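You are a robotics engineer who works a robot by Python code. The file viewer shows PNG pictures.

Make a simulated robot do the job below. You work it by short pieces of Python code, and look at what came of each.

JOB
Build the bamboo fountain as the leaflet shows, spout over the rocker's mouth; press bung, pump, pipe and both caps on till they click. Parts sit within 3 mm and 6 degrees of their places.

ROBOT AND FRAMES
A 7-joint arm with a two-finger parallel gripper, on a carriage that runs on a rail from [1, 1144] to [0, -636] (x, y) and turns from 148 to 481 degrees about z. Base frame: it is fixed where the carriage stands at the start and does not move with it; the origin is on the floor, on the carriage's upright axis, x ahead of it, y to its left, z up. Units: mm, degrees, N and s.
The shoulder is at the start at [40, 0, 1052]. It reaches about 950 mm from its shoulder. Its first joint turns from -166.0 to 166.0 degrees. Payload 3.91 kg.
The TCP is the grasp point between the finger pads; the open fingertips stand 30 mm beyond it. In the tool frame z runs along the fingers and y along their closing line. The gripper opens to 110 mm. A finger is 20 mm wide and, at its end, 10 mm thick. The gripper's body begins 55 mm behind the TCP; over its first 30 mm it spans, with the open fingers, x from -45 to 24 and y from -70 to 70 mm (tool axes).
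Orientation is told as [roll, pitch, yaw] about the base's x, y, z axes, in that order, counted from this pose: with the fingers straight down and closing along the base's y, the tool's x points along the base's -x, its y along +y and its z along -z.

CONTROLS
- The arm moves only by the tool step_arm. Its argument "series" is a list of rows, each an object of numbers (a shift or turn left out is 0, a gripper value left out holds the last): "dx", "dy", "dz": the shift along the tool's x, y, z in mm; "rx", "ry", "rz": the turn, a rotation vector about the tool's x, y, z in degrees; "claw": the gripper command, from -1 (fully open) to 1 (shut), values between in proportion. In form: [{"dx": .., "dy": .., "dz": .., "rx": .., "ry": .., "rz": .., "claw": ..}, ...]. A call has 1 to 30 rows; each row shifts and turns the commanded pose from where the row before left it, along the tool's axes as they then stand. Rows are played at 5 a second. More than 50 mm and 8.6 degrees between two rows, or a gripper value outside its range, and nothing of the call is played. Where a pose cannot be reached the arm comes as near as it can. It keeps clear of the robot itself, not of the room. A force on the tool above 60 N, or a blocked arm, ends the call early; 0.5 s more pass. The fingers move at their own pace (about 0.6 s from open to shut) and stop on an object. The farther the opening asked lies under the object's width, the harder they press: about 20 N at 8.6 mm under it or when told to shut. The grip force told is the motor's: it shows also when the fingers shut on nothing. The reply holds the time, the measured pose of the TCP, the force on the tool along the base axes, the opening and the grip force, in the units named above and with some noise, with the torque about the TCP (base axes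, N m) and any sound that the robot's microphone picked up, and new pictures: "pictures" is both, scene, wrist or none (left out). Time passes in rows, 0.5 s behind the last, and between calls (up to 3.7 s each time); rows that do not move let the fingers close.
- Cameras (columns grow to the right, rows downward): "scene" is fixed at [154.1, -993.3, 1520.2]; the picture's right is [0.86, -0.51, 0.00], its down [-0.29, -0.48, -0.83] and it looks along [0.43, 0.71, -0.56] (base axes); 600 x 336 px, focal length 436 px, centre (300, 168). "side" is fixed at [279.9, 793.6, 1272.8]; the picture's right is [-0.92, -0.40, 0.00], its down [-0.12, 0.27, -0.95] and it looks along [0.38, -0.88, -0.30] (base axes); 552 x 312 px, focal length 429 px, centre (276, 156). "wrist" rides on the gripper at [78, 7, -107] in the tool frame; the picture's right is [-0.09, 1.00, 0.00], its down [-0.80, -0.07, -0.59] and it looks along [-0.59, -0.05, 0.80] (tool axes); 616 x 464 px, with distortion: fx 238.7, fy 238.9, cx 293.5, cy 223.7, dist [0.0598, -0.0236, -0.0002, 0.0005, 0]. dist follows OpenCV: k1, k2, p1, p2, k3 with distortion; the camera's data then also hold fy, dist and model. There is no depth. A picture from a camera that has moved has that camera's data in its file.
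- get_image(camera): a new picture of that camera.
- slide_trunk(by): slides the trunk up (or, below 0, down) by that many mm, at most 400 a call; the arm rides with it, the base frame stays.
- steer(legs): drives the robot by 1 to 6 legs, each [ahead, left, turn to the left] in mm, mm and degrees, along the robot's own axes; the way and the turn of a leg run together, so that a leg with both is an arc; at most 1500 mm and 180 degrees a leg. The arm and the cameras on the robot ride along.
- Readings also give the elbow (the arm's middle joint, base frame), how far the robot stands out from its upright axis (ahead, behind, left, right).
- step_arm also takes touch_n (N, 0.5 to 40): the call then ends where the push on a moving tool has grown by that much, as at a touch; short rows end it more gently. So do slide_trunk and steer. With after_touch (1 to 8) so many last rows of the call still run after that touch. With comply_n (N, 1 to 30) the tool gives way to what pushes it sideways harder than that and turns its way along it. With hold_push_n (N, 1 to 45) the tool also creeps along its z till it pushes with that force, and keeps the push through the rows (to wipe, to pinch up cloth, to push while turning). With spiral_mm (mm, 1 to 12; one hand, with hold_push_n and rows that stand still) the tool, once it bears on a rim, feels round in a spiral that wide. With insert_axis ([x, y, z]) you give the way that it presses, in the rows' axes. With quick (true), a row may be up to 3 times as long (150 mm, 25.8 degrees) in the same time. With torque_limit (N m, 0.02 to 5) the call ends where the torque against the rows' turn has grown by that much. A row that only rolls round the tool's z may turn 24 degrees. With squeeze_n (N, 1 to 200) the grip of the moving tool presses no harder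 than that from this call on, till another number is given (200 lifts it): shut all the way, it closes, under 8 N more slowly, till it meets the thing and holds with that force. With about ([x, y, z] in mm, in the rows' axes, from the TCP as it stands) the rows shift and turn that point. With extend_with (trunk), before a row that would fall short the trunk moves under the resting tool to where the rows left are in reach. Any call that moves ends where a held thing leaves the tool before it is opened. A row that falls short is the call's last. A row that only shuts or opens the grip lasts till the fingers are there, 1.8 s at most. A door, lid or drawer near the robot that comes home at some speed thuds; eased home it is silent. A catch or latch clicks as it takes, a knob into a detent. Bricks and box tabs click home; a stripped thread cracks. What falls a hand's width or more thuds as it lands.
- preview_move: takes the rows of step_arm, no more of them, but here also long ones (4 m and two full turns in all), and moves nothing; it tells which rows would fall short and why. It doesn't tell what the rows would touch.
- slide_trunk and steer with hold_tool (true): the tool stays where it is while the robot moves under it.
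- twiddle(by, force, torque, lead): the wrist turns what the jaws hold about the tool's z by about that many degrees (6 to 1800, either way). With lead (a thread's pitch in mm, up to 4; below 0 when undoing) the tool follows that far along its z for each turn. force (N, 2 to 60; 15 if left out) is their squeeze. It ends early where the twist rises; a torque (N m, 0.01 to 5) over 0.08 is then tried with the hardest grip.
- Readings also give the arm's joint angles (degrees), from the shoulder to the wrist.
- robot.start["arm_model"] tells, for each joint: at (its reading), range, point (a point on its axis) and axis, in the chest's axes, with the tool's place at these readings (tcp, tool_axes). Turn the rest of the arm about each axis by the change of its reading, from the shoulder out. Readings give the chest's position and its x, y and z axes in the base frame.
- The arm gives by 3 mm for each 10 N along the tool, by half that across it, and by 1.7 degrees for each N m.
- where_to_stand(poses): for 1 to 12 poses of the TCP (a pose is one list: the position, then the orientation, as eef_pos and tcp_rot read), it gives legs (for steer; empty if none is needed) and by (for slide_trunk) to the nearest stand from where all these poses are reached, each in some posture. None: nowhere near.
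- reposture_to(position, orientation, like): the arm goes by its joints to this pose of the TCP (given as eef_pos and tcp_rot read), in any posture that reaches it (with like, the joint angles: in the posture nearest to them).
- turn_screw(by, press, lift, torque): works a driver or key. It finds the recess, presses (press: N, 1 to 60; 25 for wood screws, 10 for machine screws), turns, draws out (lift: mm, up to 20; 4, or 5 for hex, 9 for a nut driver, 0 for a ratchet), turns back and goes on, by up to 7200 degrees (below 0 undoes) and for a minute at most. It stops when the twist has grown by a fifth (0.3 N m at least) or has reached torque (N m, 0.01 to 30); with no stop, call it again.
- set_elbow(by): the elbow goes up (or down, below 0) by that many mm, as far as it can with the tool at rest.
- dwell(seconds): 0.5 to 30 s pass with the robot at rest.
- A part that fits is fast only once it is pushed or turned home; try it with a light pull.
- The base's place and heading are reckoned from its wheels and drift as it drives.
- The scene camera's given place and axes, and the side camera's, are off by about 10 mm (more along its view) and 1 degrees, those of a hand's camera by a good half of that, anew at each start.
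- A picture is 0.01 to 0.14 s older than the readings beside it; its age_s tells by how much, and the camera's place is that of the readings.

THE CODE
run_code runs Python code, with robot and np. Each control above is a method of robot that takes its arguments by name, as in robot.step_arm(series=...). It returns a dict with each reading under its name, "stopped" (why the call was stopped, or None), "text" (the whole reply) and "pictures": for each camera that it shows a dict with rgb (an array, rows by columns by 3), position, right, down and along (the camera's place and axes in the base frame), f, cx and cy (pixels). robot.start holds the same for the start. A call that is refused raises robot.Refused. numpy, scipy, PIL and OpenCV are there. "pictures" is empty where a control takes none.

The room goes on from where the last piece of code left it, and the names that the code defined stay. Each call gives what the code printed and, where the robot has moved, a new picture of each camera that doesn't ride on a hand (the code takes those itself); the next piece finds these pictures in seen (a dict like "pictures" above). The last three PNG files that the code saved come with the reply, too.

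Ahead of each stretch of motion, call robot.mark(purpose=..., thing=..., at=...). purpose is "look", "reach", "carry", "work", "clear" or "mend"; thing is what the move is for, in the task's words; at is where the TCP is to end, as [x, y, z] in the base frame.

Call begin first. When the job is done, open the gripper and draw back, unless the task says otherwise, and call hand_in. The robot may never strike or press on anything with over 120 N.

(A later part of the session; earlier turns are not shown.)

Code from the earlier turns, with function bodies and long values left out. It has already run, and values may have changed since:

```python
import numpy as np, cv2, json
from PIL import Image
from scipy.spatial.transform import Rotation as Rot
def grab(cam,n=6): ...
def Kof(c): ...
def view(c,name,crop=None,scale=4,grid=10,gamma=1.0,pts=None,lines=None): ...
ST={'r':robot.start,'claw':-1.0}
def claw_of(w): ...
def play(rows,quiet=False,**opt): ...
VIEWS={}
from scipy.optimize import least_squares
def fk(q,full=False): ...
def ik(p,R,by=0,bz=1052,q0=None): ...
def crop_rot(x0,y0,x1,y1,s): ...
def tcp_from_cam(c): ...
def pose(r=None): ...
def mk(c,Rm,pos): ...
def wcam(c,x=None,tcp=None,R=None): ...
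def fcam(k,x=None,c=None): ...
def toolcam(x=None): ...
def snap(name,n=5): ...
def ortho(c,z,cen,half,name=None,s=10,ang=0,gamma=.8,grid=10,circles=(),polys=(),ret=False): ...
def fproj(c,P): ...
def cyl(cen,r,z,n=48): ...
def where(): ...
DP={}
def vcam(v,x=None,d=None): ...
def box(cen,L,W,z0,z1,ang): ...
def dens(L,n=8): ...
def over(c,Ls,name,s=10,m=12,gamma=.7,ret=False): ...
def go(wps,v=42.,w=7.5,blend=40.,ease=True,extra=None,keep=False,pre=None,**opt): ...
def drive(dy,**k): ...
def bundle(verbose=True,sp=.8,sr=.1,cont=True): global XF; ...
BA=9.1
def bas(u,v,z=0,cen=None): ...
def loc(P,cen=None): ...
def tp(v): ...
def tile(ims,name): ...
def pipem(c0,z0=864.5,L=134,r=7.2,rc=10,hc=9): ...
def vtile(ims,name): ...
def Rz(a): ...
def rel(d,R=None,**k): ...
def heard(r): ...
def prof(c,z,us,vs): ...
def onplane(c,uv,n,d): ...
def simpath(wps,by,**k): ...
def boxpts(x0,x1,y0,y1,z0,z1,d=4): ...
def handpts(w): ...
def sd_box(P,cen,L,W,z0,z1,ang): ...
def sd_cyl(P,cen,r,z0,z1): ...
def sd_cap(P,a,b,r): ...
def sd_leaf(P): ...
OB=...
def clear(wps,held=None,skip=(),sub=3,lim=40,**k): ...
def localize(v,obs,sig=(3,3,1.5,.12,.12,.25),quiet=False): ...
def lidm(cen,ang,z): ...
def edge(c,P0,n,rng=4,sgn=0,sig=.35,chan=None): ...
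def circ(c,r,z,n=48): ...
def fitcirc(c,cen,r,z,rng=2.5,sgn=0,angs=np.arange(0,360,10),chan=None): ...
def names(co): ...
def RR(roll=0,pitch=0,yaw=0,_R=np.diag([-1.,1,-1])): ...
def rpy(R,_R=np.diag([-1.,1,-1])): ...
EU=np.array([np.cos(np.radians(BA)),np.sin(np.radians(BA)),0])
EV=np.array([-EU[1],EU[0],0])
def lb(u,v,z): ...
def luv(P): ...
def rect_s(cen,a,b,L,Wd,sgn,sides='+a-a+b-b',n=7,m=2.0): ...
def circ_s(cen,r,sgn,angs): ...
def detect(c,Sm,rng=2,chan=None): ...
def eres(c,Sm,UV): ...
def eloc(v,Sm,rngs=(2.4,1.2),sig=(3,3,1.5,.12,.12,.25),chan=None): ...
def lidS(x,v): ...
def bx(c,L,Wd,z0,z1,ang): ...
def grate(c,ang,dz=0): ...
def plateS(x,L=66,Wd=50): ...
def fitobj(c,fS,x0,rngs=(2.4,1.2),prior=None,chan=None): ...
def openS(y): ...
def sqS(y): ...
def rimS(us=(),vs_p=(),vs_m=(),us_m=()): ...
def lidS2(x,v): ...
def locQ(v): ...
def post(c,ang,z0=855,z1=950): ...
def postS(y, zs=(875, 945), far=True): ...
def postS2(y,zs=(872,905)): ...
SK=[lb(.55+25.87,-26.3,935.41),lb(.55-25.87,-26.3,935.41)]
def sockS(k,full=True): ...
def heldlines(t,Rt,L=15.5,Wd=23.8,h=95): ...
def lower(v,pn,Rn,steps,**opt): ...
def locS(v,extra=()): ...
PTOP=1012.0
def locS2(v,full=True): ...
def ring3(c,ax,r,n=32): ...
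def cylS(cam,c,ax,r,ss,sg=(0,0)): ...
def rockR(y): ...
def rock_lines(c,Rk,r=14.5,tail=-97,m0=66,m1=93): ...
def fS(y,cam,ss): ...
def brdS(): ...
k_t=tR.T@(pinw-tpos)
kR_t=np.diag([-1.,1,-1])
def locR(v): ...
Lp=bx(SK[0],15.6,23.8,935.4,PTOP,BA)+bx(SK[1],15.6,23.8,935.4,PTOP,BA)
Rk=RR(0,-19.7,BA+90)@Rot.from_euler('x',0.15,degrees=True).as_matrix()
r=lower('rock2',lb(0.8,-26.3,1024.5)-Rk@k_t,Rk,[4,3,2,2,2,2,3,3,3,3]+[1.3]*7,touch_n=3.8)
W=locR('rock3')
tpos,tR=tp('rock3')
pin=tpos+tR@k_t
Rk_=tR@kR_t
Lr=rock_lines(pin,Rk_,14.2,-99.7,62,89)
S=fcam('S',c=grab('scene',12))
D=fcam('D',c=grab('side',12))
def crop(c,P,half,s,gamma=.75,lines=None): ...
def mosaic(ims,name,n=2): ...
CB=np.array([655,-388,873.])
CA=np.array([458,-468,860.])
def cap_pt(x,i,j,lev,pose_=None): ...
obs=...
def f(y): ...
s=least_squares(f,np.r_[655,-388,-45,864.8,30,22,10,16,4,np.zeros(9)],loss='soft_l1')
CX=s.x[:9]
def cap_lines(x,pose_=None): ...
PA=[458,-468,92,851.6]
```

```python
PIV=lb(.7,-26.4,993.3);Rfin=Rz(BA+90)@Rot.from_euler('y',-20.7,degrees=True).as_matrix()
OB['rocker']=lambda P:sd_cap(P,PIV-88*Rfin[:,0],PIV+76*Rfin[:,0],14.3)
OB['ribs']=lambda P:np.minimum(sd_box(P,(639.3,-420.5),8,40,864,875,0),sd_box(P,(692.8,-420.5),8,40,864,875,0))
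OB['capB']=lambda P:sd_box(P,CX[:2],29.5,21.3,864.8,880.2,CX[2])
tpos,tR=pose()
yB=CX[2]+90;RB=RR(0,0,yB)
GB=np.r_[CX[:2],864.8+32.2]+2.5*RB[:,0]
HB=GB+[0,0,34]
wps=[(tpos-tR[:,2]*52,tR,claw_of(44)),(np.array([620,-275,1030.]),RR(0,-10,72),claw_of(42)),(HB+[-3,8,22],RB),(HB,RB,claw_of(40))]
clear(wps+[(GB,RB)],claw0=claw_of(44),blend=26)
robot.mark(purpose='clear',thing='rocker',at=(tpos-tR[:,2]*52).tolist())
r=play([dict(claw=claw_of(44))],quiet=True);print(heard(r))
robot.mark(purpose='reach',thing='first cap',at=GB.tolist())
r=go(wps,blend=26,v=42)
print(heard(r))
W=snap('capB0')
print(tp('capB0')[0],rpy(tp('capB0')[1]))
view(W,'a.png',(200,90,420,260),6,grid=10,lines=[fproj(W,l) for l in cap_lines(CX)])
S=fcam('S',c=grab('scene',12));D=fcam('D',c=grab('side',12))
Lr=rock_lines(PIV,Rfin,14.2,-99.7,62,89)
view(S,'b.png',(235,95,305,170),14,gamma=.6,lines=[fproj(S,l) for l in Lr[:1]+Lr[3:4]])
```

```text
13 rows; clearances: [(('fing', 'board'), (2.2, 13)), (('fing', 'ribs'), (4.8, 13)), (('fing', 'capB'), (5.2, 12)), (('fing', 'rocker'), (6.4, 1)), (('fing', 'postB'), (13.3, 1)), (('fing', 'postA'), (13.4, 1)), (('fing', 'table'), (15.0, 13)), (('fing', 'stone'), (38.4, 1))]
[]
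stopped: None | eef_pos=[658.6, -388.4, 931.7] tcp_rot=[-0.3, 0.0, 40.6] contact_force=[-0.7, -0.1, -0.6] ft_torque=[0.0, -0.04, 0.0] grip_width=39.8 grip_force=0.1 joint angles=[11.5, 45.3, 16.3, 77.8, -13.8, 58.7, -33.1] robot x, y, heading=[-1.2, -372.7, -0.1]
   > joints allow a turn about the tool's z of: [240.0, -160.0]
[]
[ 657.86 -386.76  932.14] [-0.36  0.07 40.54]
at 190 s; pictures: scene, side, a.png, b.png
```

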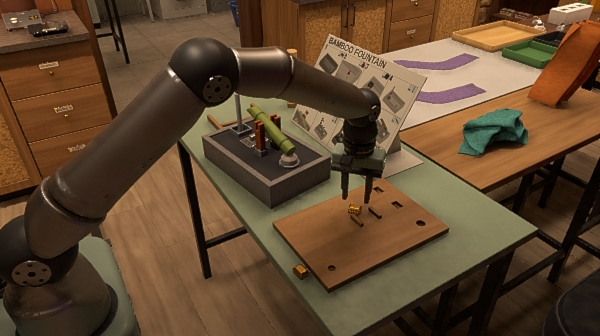

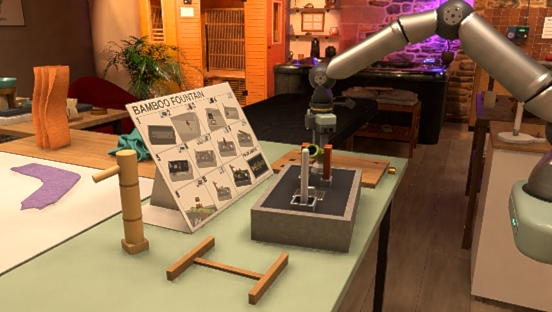

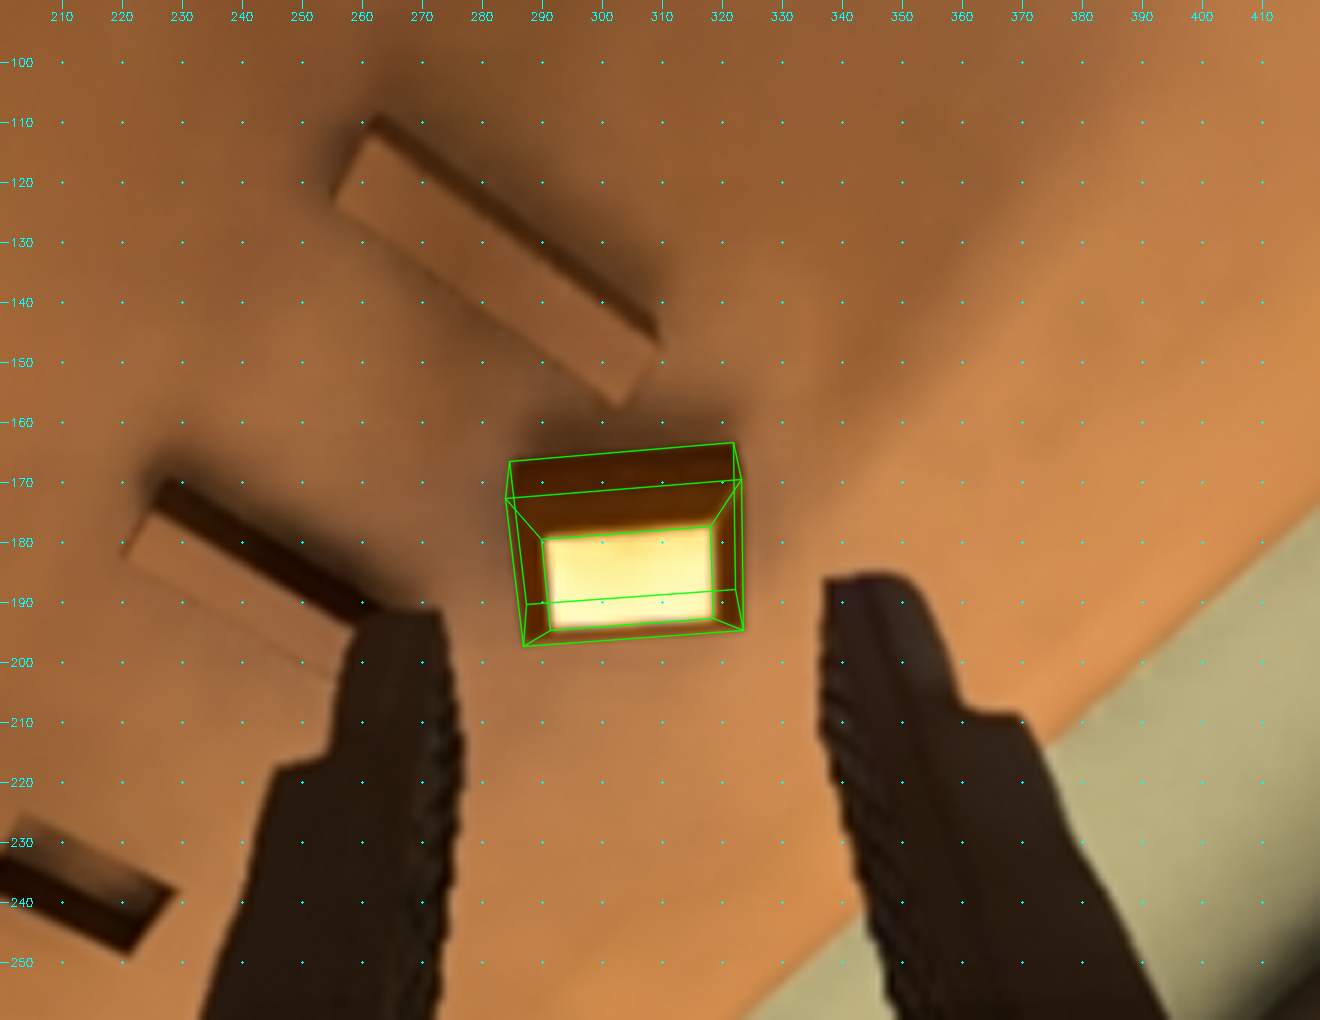

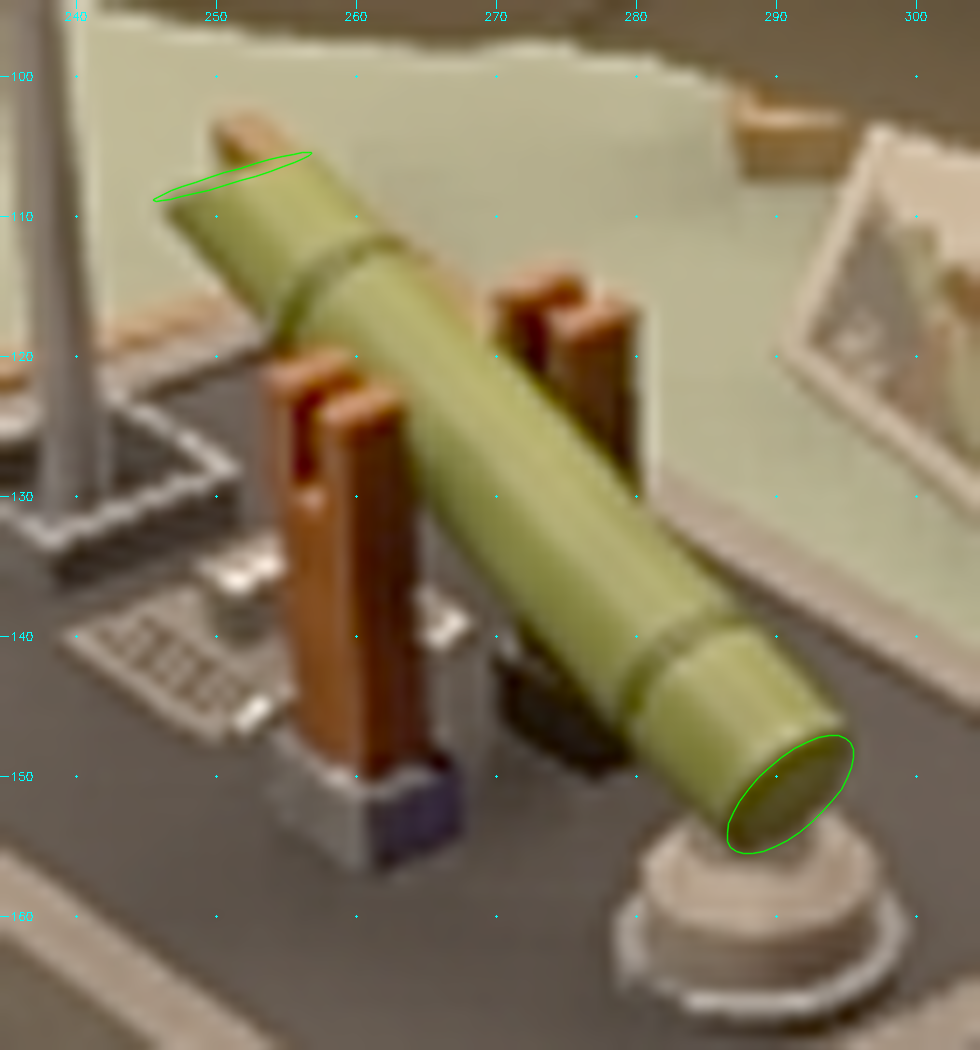

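```python
ST['cmd']=tp('capB0')
r=go([(GB+[0,0,.2],RB,claw_of(39))],keep=True,v=18,extra=[dict(claw=1.0)])
print(heard(r))
W=snap('capB1');tpos,tR=tp('capB1');print(tpos,rpy(tR))
view(W,'a.png',(250,150,370,250),11,grid=10,gamma=.6,lines=[fproj(W,l) for l in cap_lines(CX)])
view(W,'b.png',None,2,grid=50)
```

```text
stopped: None | eef_pos=[656.3, -389.2, 897.9] tcp_rot=[0.1, 0.1, 40.6] contact_force=[-0.4, 0.0, -0.5] ft_torque=[0.03, 0.0, -0.01] grip_width=28.5 grip_force=20.2 joint angles=[11.5, 47.9, 15.8, 78.9, -14.2, 55.3, -33.1] robot x, y, heading=[-1.2, -372.7, -0.1]
   > joints allow a turn about the tool's z of: [250.0, -160.0]
[]
[ 656.96 -389.99  896.72] [ 0.24  0.19 40.68]
at 192 s; pictures: scene, side, a.png, b.png
```

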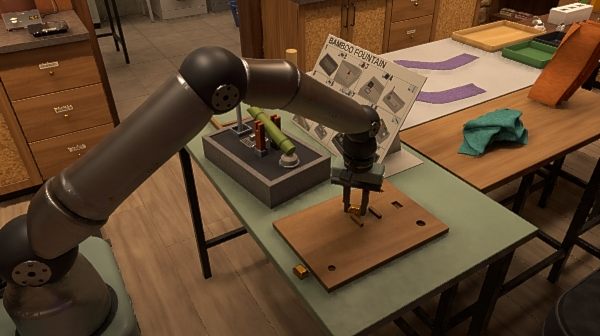

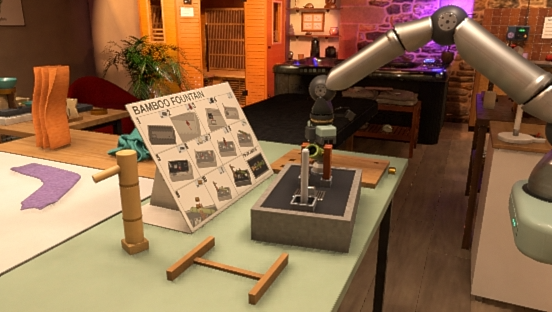

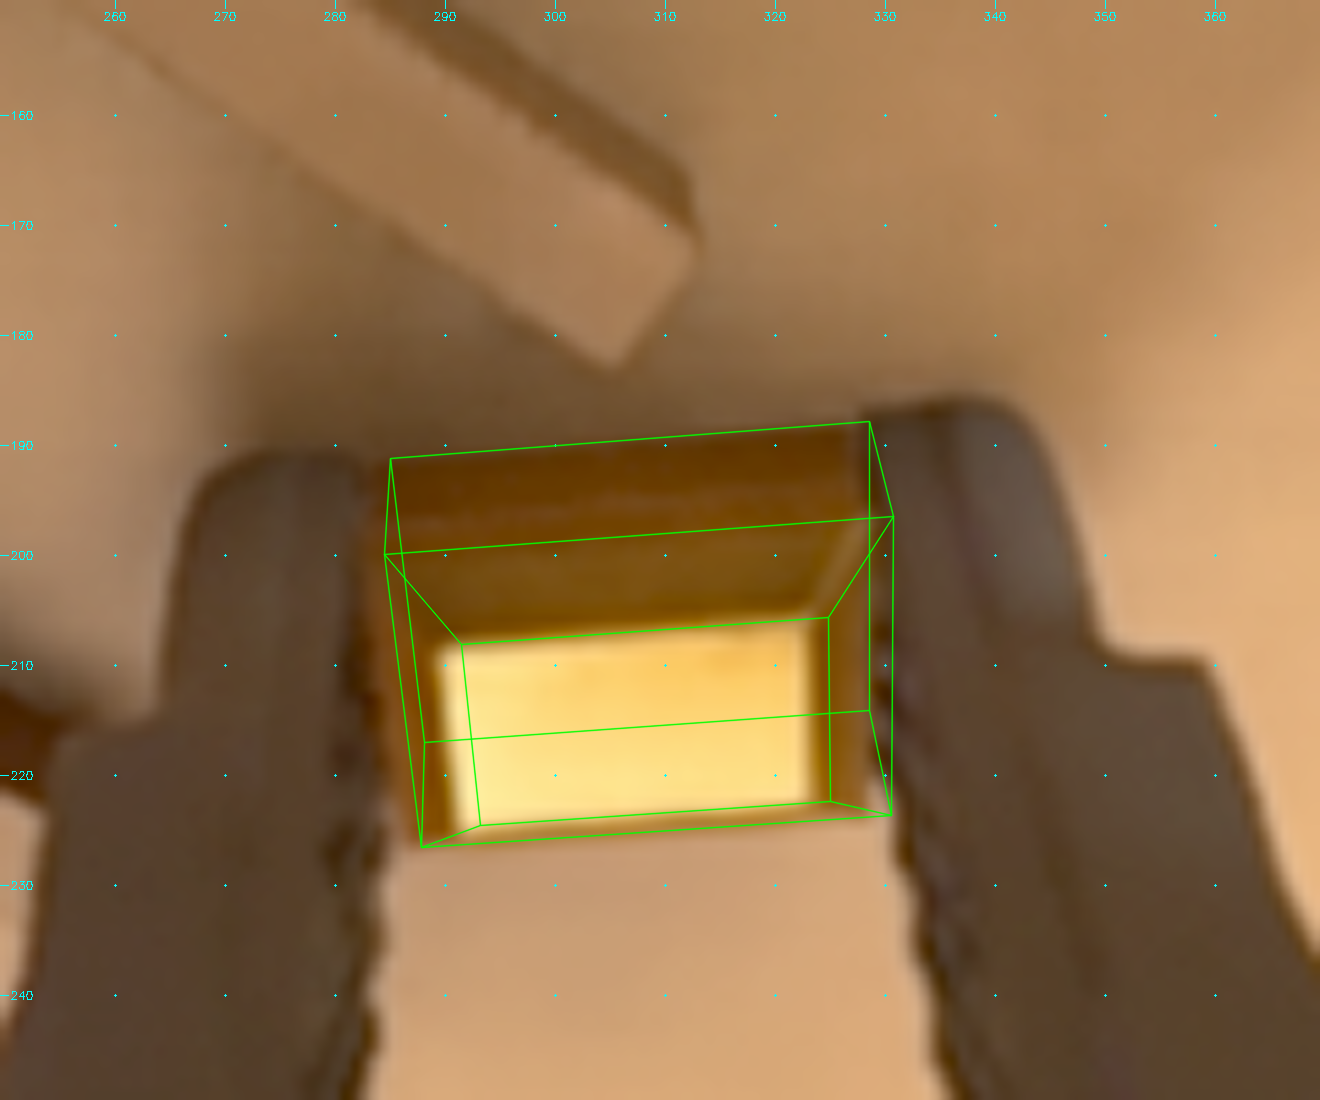

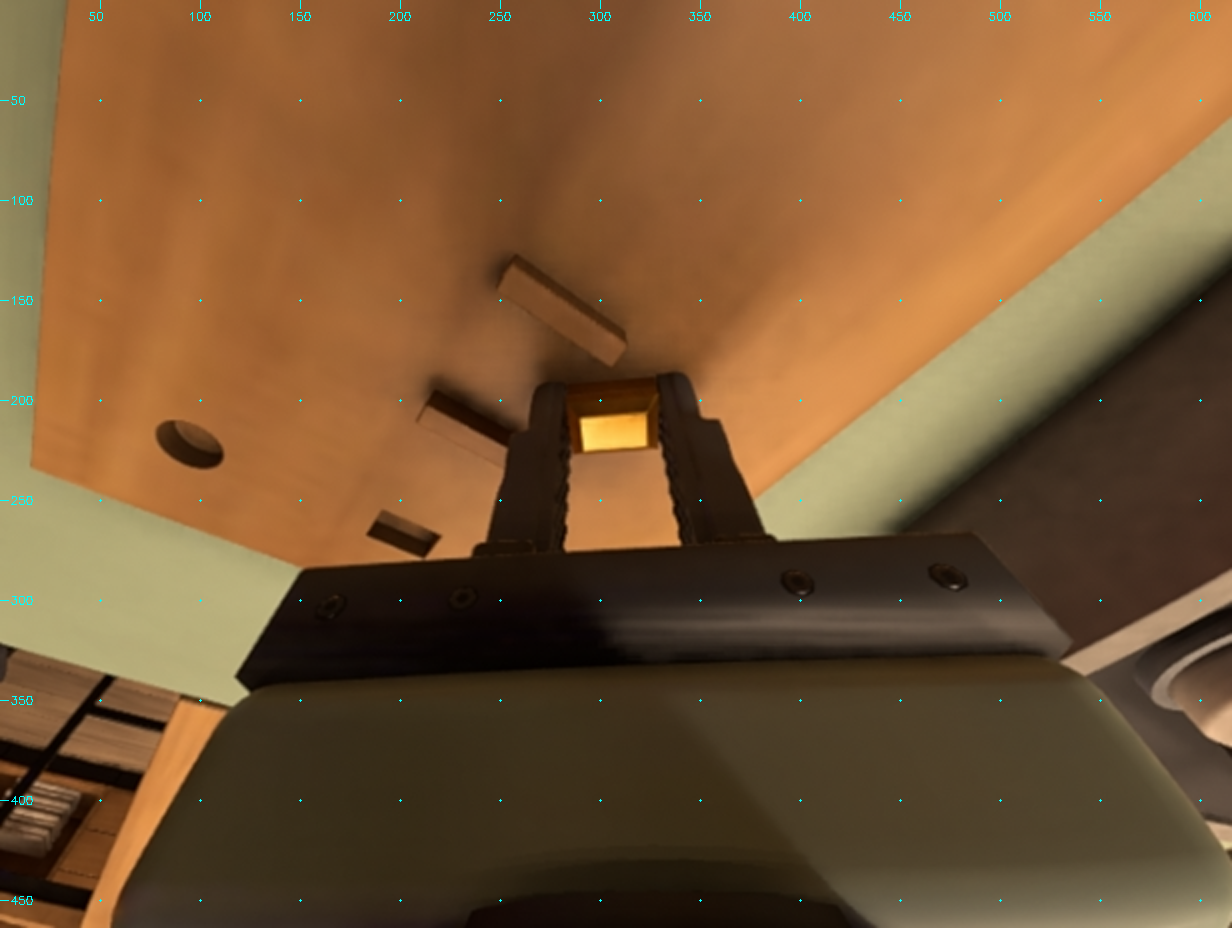

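```python
def brdS2():
    Sm=[(np.array([x_,-546.65,864.8]),np.array([0,-1.,0]),-1) for x_ in np.arange(660,800,12)]
    Sm+=[(np.array([x_,-316.7,864.8]),np.array([0,1.,0]),-1) for x_ in np.arange(520,670,12)]
    Sm+=[(np.array([805.2,y_,864.8]),np.array([1.,0,0]),-1) for y_ in np.arange(-540,-455,10)]
    return Sm
W=eloc('capB1',brdS2(),rngs=(3,1.5),chan=(1,-.7,-.1))
def captopS(y):
    R_=Rz(y[3]);return rect_s(np.array(y[:3]),R_[:,0],R_[:,1],y[4],y[5],-1,n=7,m=1.5)
x0=fitobj(vcam('capB0'),captopS,[*CX[:2],880.2,CX[2],21,13],rngs=(1.5,1),prior=lambda y:[(y[2]-880.2)/.05])
x1=fitobj(W,captopS,[*CX[:2],880.2,CX[2],21,13],rngs=(2.4,1),prior=lambda y:[(y[2]-880.2)/.05])
tpos,tR=tp('capB1');print(tpos,rpy(tR))
c_t=tR.T@(np.r_[x1[:2],864.8]-tpos);cR_t=tR.T@Rz(x1[3]+90);print(c_t,Rot.from_matrix(cR_t@np.diag([-1,1,-1])).as_euler('xyz',degrees=True))
cR_t=tR.T@Rz(rpy(tR)[2])
Rc=Rz(BA)@cR_t.T
QC=np.r_[SK[1][:2],PTOP]-Rc@c_t
hov=QC+[0,0,9]
OB.pop('capB')
heldc=c_t+boxpts(-10.6,10.6,-14.7,14.7,0,15.4,4)@cR_t.T
wps=[(tpos+[-6,6,70],RR(0,0,38)),(np.array([560,-230,1062.]),RR(0,0,18)),(hov+[0,-6,16],Rc),(hov,Rc)]
clear(wps,held=heldc,skip=('table','board'),blend=40)
robot.mark(purpose='carry',thing='first cap',at=QC.tolist())
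r=go(wps,v=42,blend=40)
print(heard(r))
W=snap('capB2'); view(W,'w.png',(130,0,470,290),4,grid=20)
print(tp('capB2')[0],rpy(tp('capB2')[1]))
```

```text
capB1 offset [-1.07 -0.35 -0.26 -0.02 -0.23 -0.01] sd [0.6  0.25 0.13 0.11 0.08 0.06] n 34 rms px 0.25
fit [ 658.17 -386.89  880.2   -49.8    20.85   12.91] sd [0.07 0.07 0.05 0.61 0.12 0.15] rms 0.09 n 28
fit [ 658.27 -388.34  880.2   -49.01   20.86   12.82] sd [0.07 0.07 0.05 0.56 0.11 0.14] rms 0.11 n 28
[ 655.89 -390.35  896.45] [ 0.07  0.03 40.66]
[-3.13 -0.06 31.65] [ 0.07 -0.03 -0.33]
11 rows; clearances: [(('fing', 'ribs'), (8.9, 1)), (('held', 'postB'), (9.0, 11)), (('held', 'ribs'), (9.5, 1)), (('fing', 'postB'), (10.9, 11)), (('held', 'rocker'), (11.5, 11)), (('fing', 'rocker'), (12.4, 11)), (('held', 'postA'), (34.5, 11)), (('fing', 'postA'), (38.6, 11))]
stopped: None | eef_pos=[549.4, -116.6, 1052.3] tcp_rot=[0.2, -0.5, 9.2] contact_force=[-0.2, -0.5, 0.7] ft_torque=[-0.04, 0.0, -0.01] grip_width=28.6 grip_force=20.0 joint angles=[-16.4, 30.3, 14.8, 83.0, -8.0, 67.3, 23.2] robot x, y, heading=[-1.2, -372.7, -0.1]
   > joints allow a turn about the tool's z of: [190.0, -230.0]
[]
[ 548.92 -116.97 1052.12] [ 0.19 -0.32  9.12]
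at 195 s; pictures: scene, side, w.png
```

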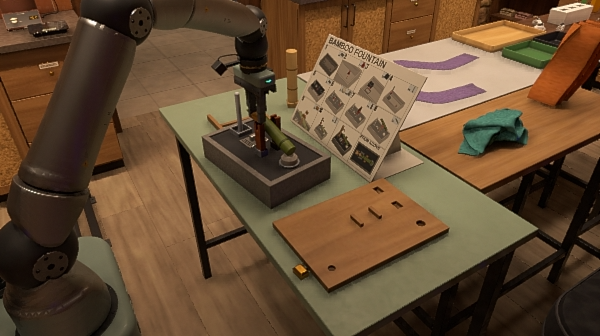

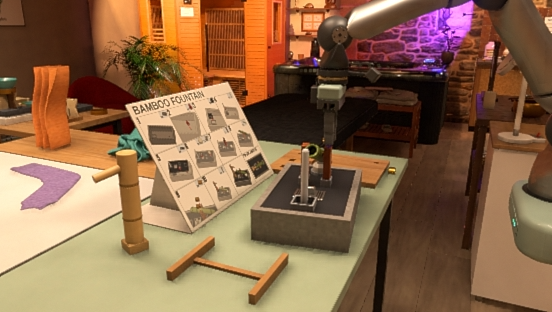

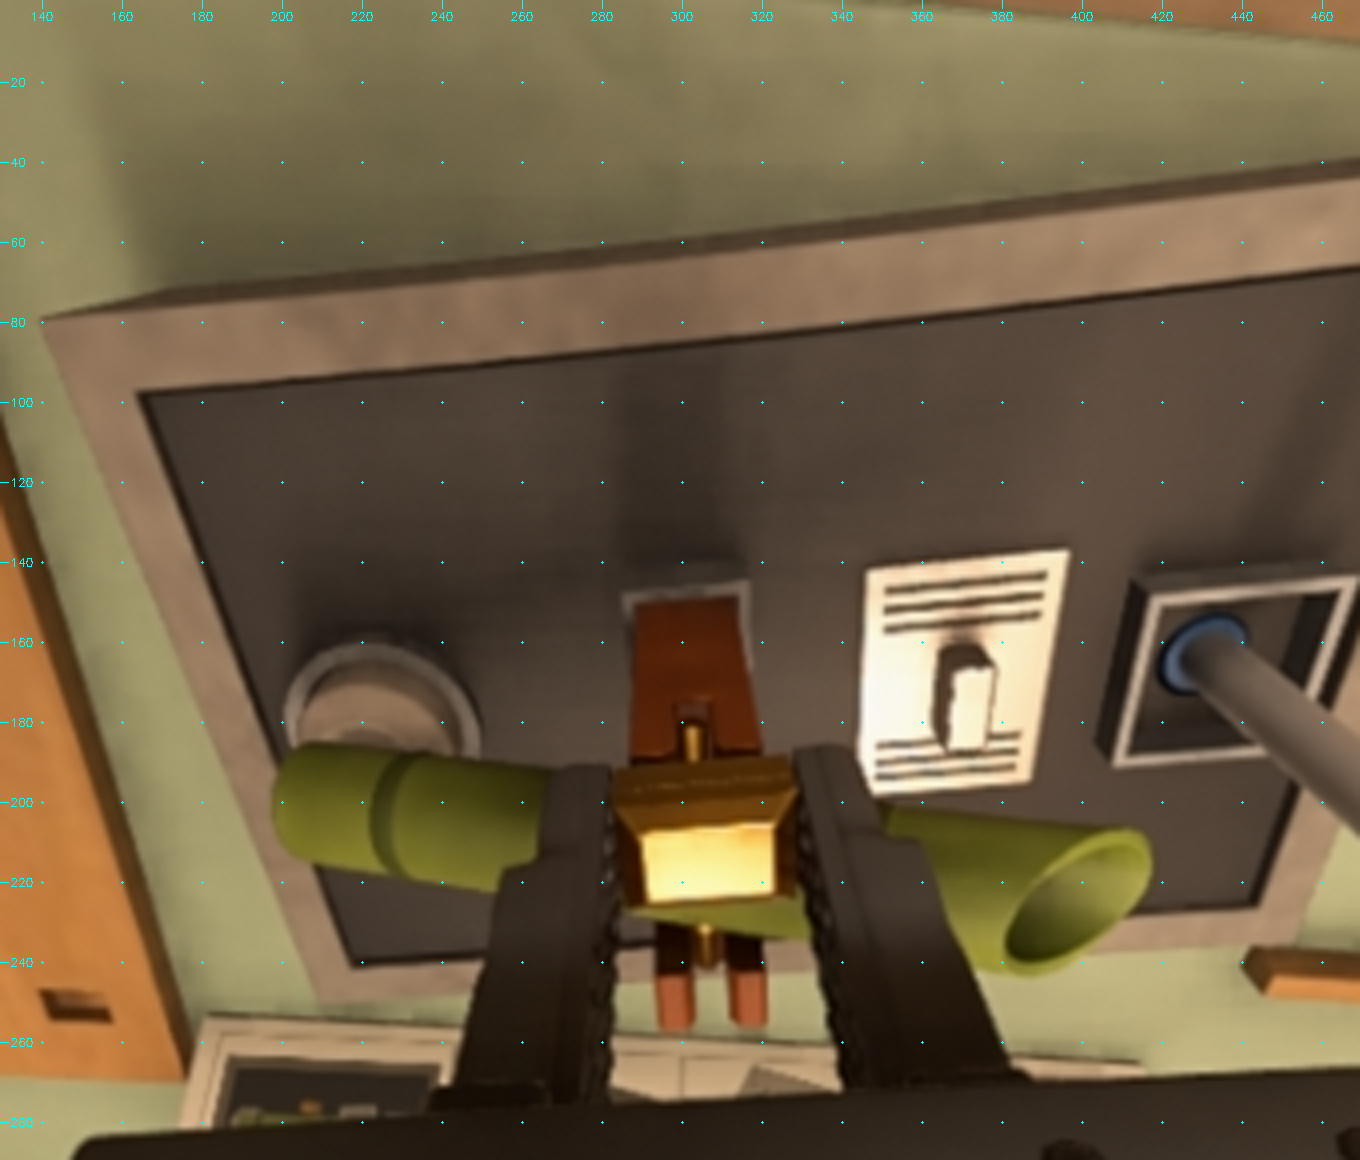

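```python
def locC(v):
    Sm=rimS((),np.r_[-135:-100:8,100:135:8],np.arange(-135,100,12),np.r_[-75:-20:10,45:80:10])+circ_s(lb(.52,-110.83,924.51),25.98,-1,np.arange(110,250,15))+sockS(1,False)[:14]
    c=lb(.55,109.16,930.97);Sm+=rect_s(c,EU,EV,46.63,46.63,-1,'-a-b',m=4)+rect_s(c,EU,EV,41.16,41.16,1,'-a',m=4)
    return eloc(v,Sm)
W=locC('capB2');tpos,tR=tp('capB2')
cb=tpos+tR@c_t;print('cap',luv(cb),Rot.from_matrix(Rz(-BA)@tR@cR_t).as_euler('xyz',degrees=True))
x2=fitobj(W,captopS,[*(cb+[0,0,15.4]),BA+90,21,13],rngs=(1.5,1),prior=lambda y:[(y[2]-cb[2]-15.4)/.05]);print(luv(x2[:3]))
Lp=bx(SK[0],15.6,23.8,935.4,PTOP,BA)+bx(SK[1],15.6,23.8,935.4,PTOP,BA)
view(W,'a.png',(272,135,340,265),11,gamma=.6,lines=[fproj(W,l) for l in Lp])
view(W,'b.png',(272,135,340,205),18,gamma=.6)
```

```text
capB2 offset [0.73 0.6  0.21 0.01 0.11 0.05] sd [0.21 0.28 0.16 0.08 0.1  0.04] n 84 rms px 0.2
cap [ -25.69  -24.98 1020.69] [ 0.15 -0.25  0.07]
fit [ 552.49 -115.8  1036.09   99.41   20.74   13.66] sd [0.08 0.05 0.05 0.53 0.11 0.14] rms 0.11 n 28
[ -26.04  -24.92 1036.09]
at 195 s; pictures: a.png, b.png
```

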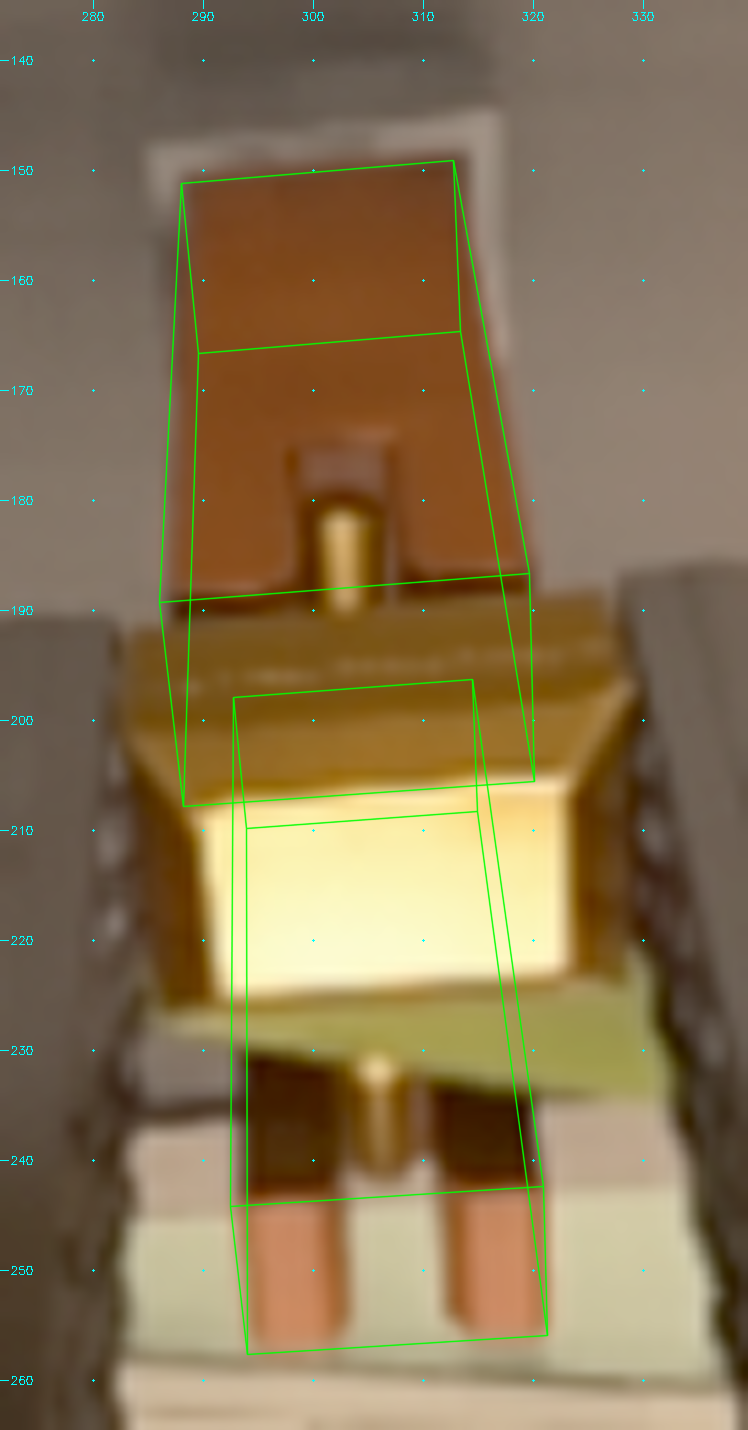

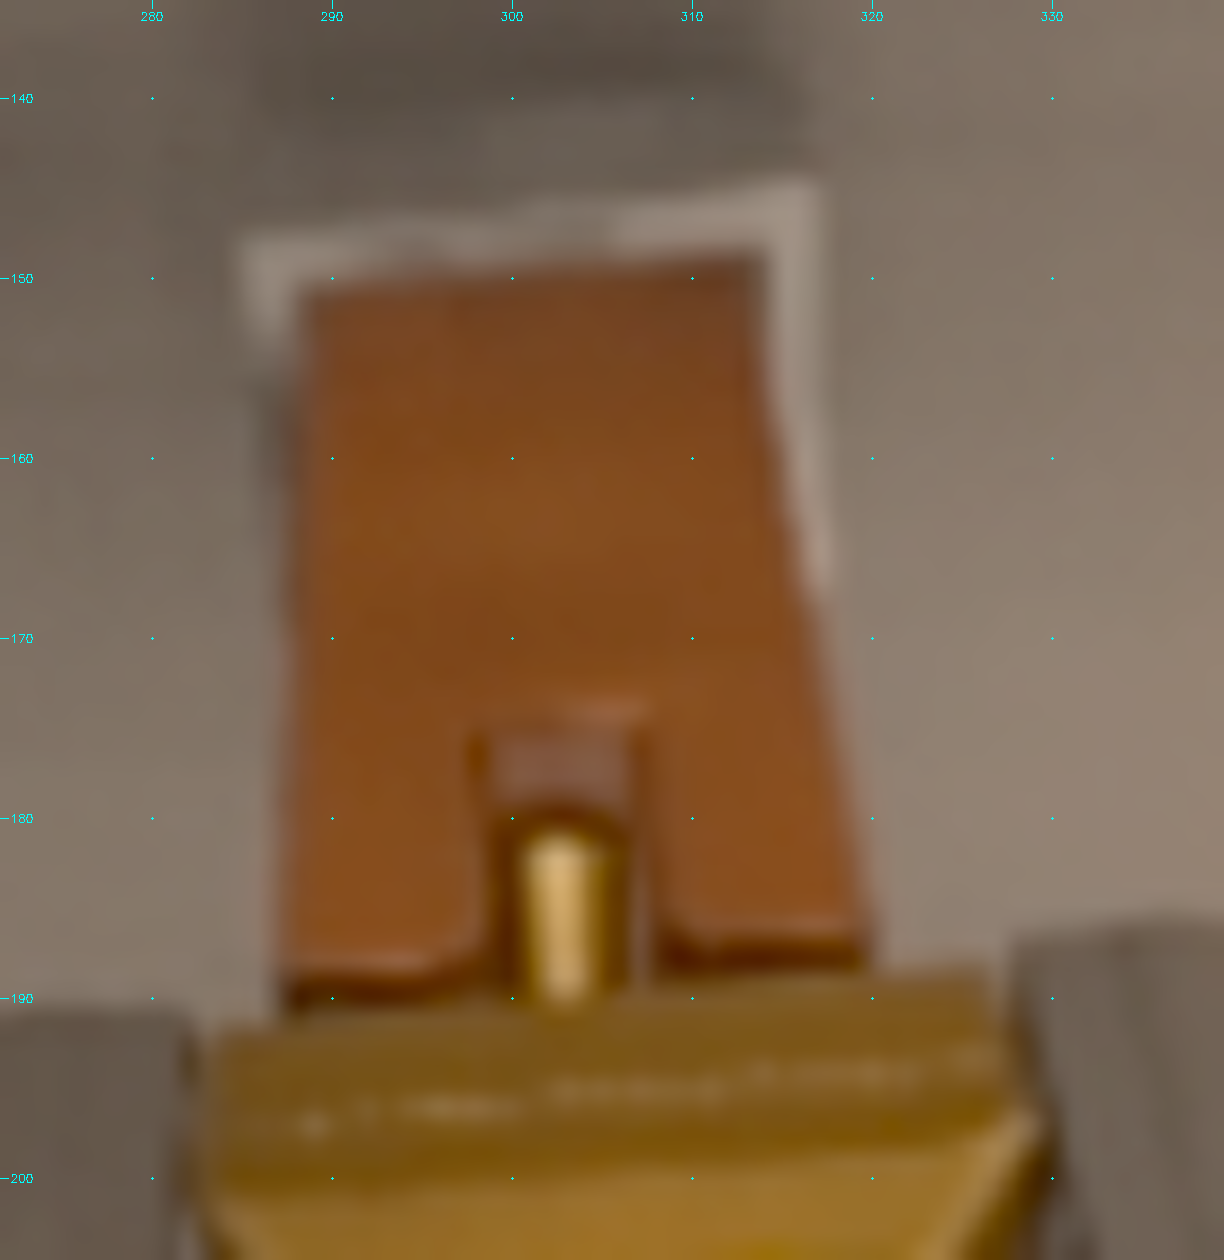

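```python
Rc=Rz(BA)@cR_t.T
r=lower('capB2',lb(-25.45,-26.0,1016.0)-Rc@c_t,Rc,[1.5]*12,touch_n=4.0)
print(heard(r))
W=snap('capB3');W=locC('capB3');tpos,tR=tp('capB3')
cb=tpos+tR@c_t;print('cap',luv(cb),Rot.from_matrix(Rz(-BA)@tR@cR_t).as_euler('xyz',degrees=True))
view(W,'a.png',(272,135,340,275),10,gamma=.6,lines=[fproj(W,l) for l in Lp[:2]+Lp[6:7]])
```

```text
stopped: stopped in row 12: the force on the tool changed by as much as was asked; the commanded pose now lies on the row's line, as far along as the tool got | eef_pos=[549.6, -118.1, 1035.3] tcp_rot=[0.2, -0.3, 9.2] contact_force=[1.2, 2.7, -1.3] ft_torque=[0.19, -0.17, 0.0] grip_width=28.6 grip_force=20.3 joint angles=[-16.4, 31.1, 14.6, 84.5, -8.3, 65.2, 23.2] robot x, y, heading=[-1.2, -372.7, -0.1]
   > joints allow a turn about the tool's z of: [190.0, -230.0]
   > heard: snap
   > stopped in row 12: the force on the tool changed by as much as was asked; the commanded pose now lies on the row's line, as far along as the tool got
['heard: snap']
capB3 offset [ 0.58  0.48 -0.38 -0.    0.03 -0.07] sd [0.16 0.26 0.14 0.08 0.08 0.04] n 85 rms px 0.24
cap [ -25.61  -26.43 1004.06] [-0.02 -0.14  0.11]
at 197 s; pictures: scene, side, a.png
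```

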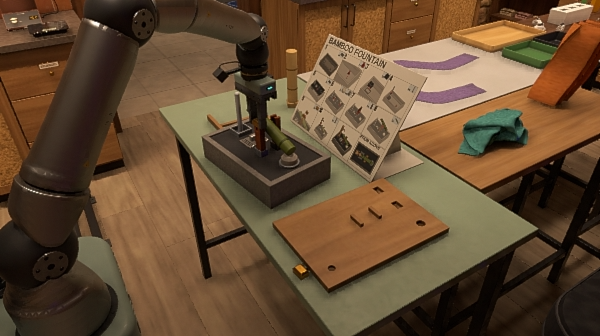

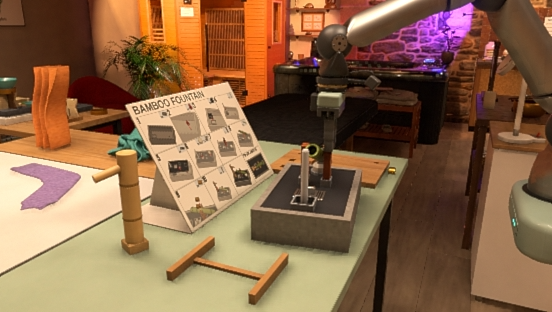

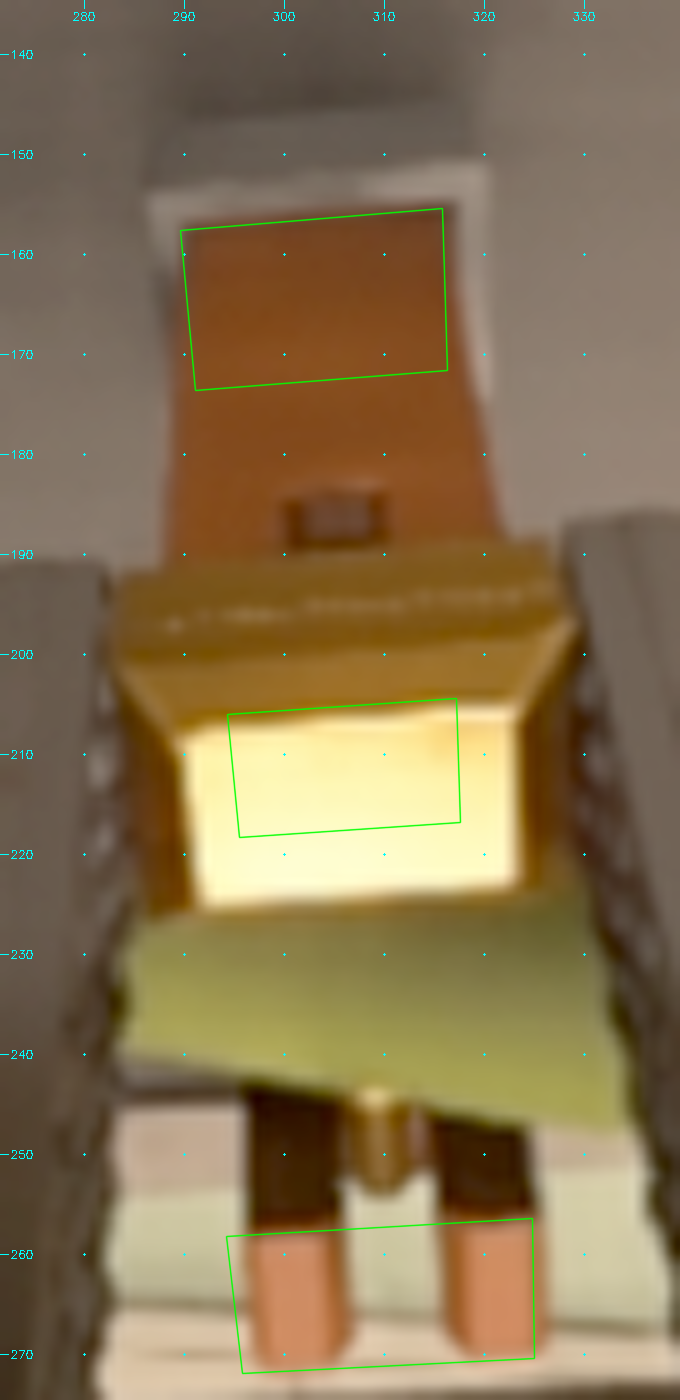

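```python
tpos,tR=pose()
r=play([rel([0.3,0.6,-0.4],tR,claw=1.0),dict(claw=1.0)]);print(heard(r))
OB['capOnB']=lambda P:sd_box(P,SK[1],21.2,29.4,1004,1019.5,BA)
# place of the other cap from the earlier pictures
obsA={'pump1':[(1,1,2,496,77.3),(1,-1,2,493.3,105),(-1,-1,2,449,121.5),(-1,1,2,449,95.3),(1,1,1,500.8,65.2),(-1,1,1,437,89.5)],'pump0':[(1,1,2,419,63.8),(1,-1,2,420,82.3),(-1,-1,2,393.2,93.5),(-1,1,2,391.3,75.2)]}
def fA(y):
    return np.concatenate([((fproj(vcam(v),np.array([cap_pt(CX,i,j,l,[*y,851.7]) for i,j,l,_,_ in o]))-np.array([q[3:] for q in o]))/.5).ravel() for v,o in obsA.items()])
s=least_squares(fA,[457,-474,93],loss='soft_l1');PA=[*s.x,851.7];print(PA,np.std(s.fun))
OB['capA']=lambda P:sd_box(P,PA[:2],29.5,21.3,851.7,867.1,PA[2])
yA=PA[2]-90;RA=RR(0,0,yA)
GA=np.r_[PA[:2],851.7+32.2]-2.0*RA[:,0]
HA=GA+[0,0,36]
wps=[(tpos+[-3,0,34],tR,claw_of(42)),(np.array([490,-250,1060.]),RR(0,0,7),claw_of(42)),(HA+[2,16,30],RA),(HA,RA,claw_of(42))]
clear(wps+[(GA,RA)],claw0=claw_of(40),blend=20)
print(simpath(wps+[(GA,RA)],-372).round()[::3])
assert not heard(r)
robot.mark(purpose='clear',thing='first cap',at=(tpos+[-3,0,34]).tolist())
r=play([dict(claw=claw_of(40))]);print(heard(r))
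W=snap('capB4');view(W,'b.png',(130,0,470,290),4,grid=20)
assert not heard(r)
robot.mark(purpose='reach',thing='second cap',at=GA.tolist())
r=go(wps,blend=20,v=44)
print(heard(r))
W=snap('capA0')
print(tp('capA0')[0],rpy(tp('capA0')[1]))
view(W,'a.png',(200,90,420,260),6,grid=10,lines=[fproj(W,l) for l in cap_lines(CX,PA)])
```

```text
stopped: None | eef_pos=[549.8, -117.8, 1035.3] tcp_rot=[0.1, -0.2, 9.1] contact_force=[1.9, 0.9, -1.0] ft_torque=[0.08, -0.07, 0.01] grip_width=28.6 grip_force=20.1 joint angles=[-16.5, 31.2, 14.6, 84.2, -8.3, 65.4, 23.3] robot x, y, heading=[-1.2, -372.7, -0.1]
   > joints allow a turn about the tool's z of: [190.0, -230.0]
[]
[np.float64(455.5849157040123), np.float64(-475.8568586149843), np.float64(95.79351016667434), 851.7] 1.2325938367602438
14 rows; clearances: [(('fing', 'table'), (1.9, 14)), (('fing', 'board'), (4.3, 14)), (('fing', 'capOnB'), (5.2, 1)), (('fing', 'rocker'), (6.1, 1)), (('fing', 'capA'), (6.2, 13)), (('fing', 'postB'), (8.0, 1)), (('fing', 'postA'), (38.4, 1))]
[[-17.  31.  15.  83.  -8.  67.  23.   0.]
 [ -8.  19.  13.  99.  -5.  63.  16.   0.]
 [  1.  14.  10. 112.  -3.  54.   3.   0.]
 [ 11.  17.   6. 118.  -2.  45. -10.   0.]
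 [ 17.  26.   4. 121.  -3.  34. -17.   0.]]
stopped: None | eef_pos=[550.6, -118.0, 1036.2] tcp_rot=[0.3, 0.2, 9.1] contact_force=[-0.1, -0.1, -0.7] ft_torque=[0.01, 0.0, 0.01] grip_width=39.3 grip_force=0.0 joint angles=[-16.2, 31.5, 14.7, 83.9, -8.0, 65.8, 23.0] robot x, y, heading=[-1.2, -372.7, -0.1]
   > mean force: [0.56, 0.39, -0.03]
   > joints allow a turn about the tool's z of: [190.0, -230.0]
[]
stopped: None | eef_pos=[457.6, -475.9, 921.2] tcp_rot=[-0.2, -0.1, 5.6] contact_force=[-0.4, -0.2, 0.3] ft_torque=[0.0, 0.0, 0.01] grip_width=42.0 grip_force=0.0 joint angles=[16.8, 22.3, 3.1, 119.9, -2.1, 37.6, -17.7] robot x, y, heading=[-1.2, -372.7, -0.1]
   > joints allow a turn about the tool's z of: [250.0, -210.0]
[]
[ 456.6  -476.03  919.98] [-0.22 -0.04  5.58]
at 201 s; pictures: scene, side, b.png, a.png
```

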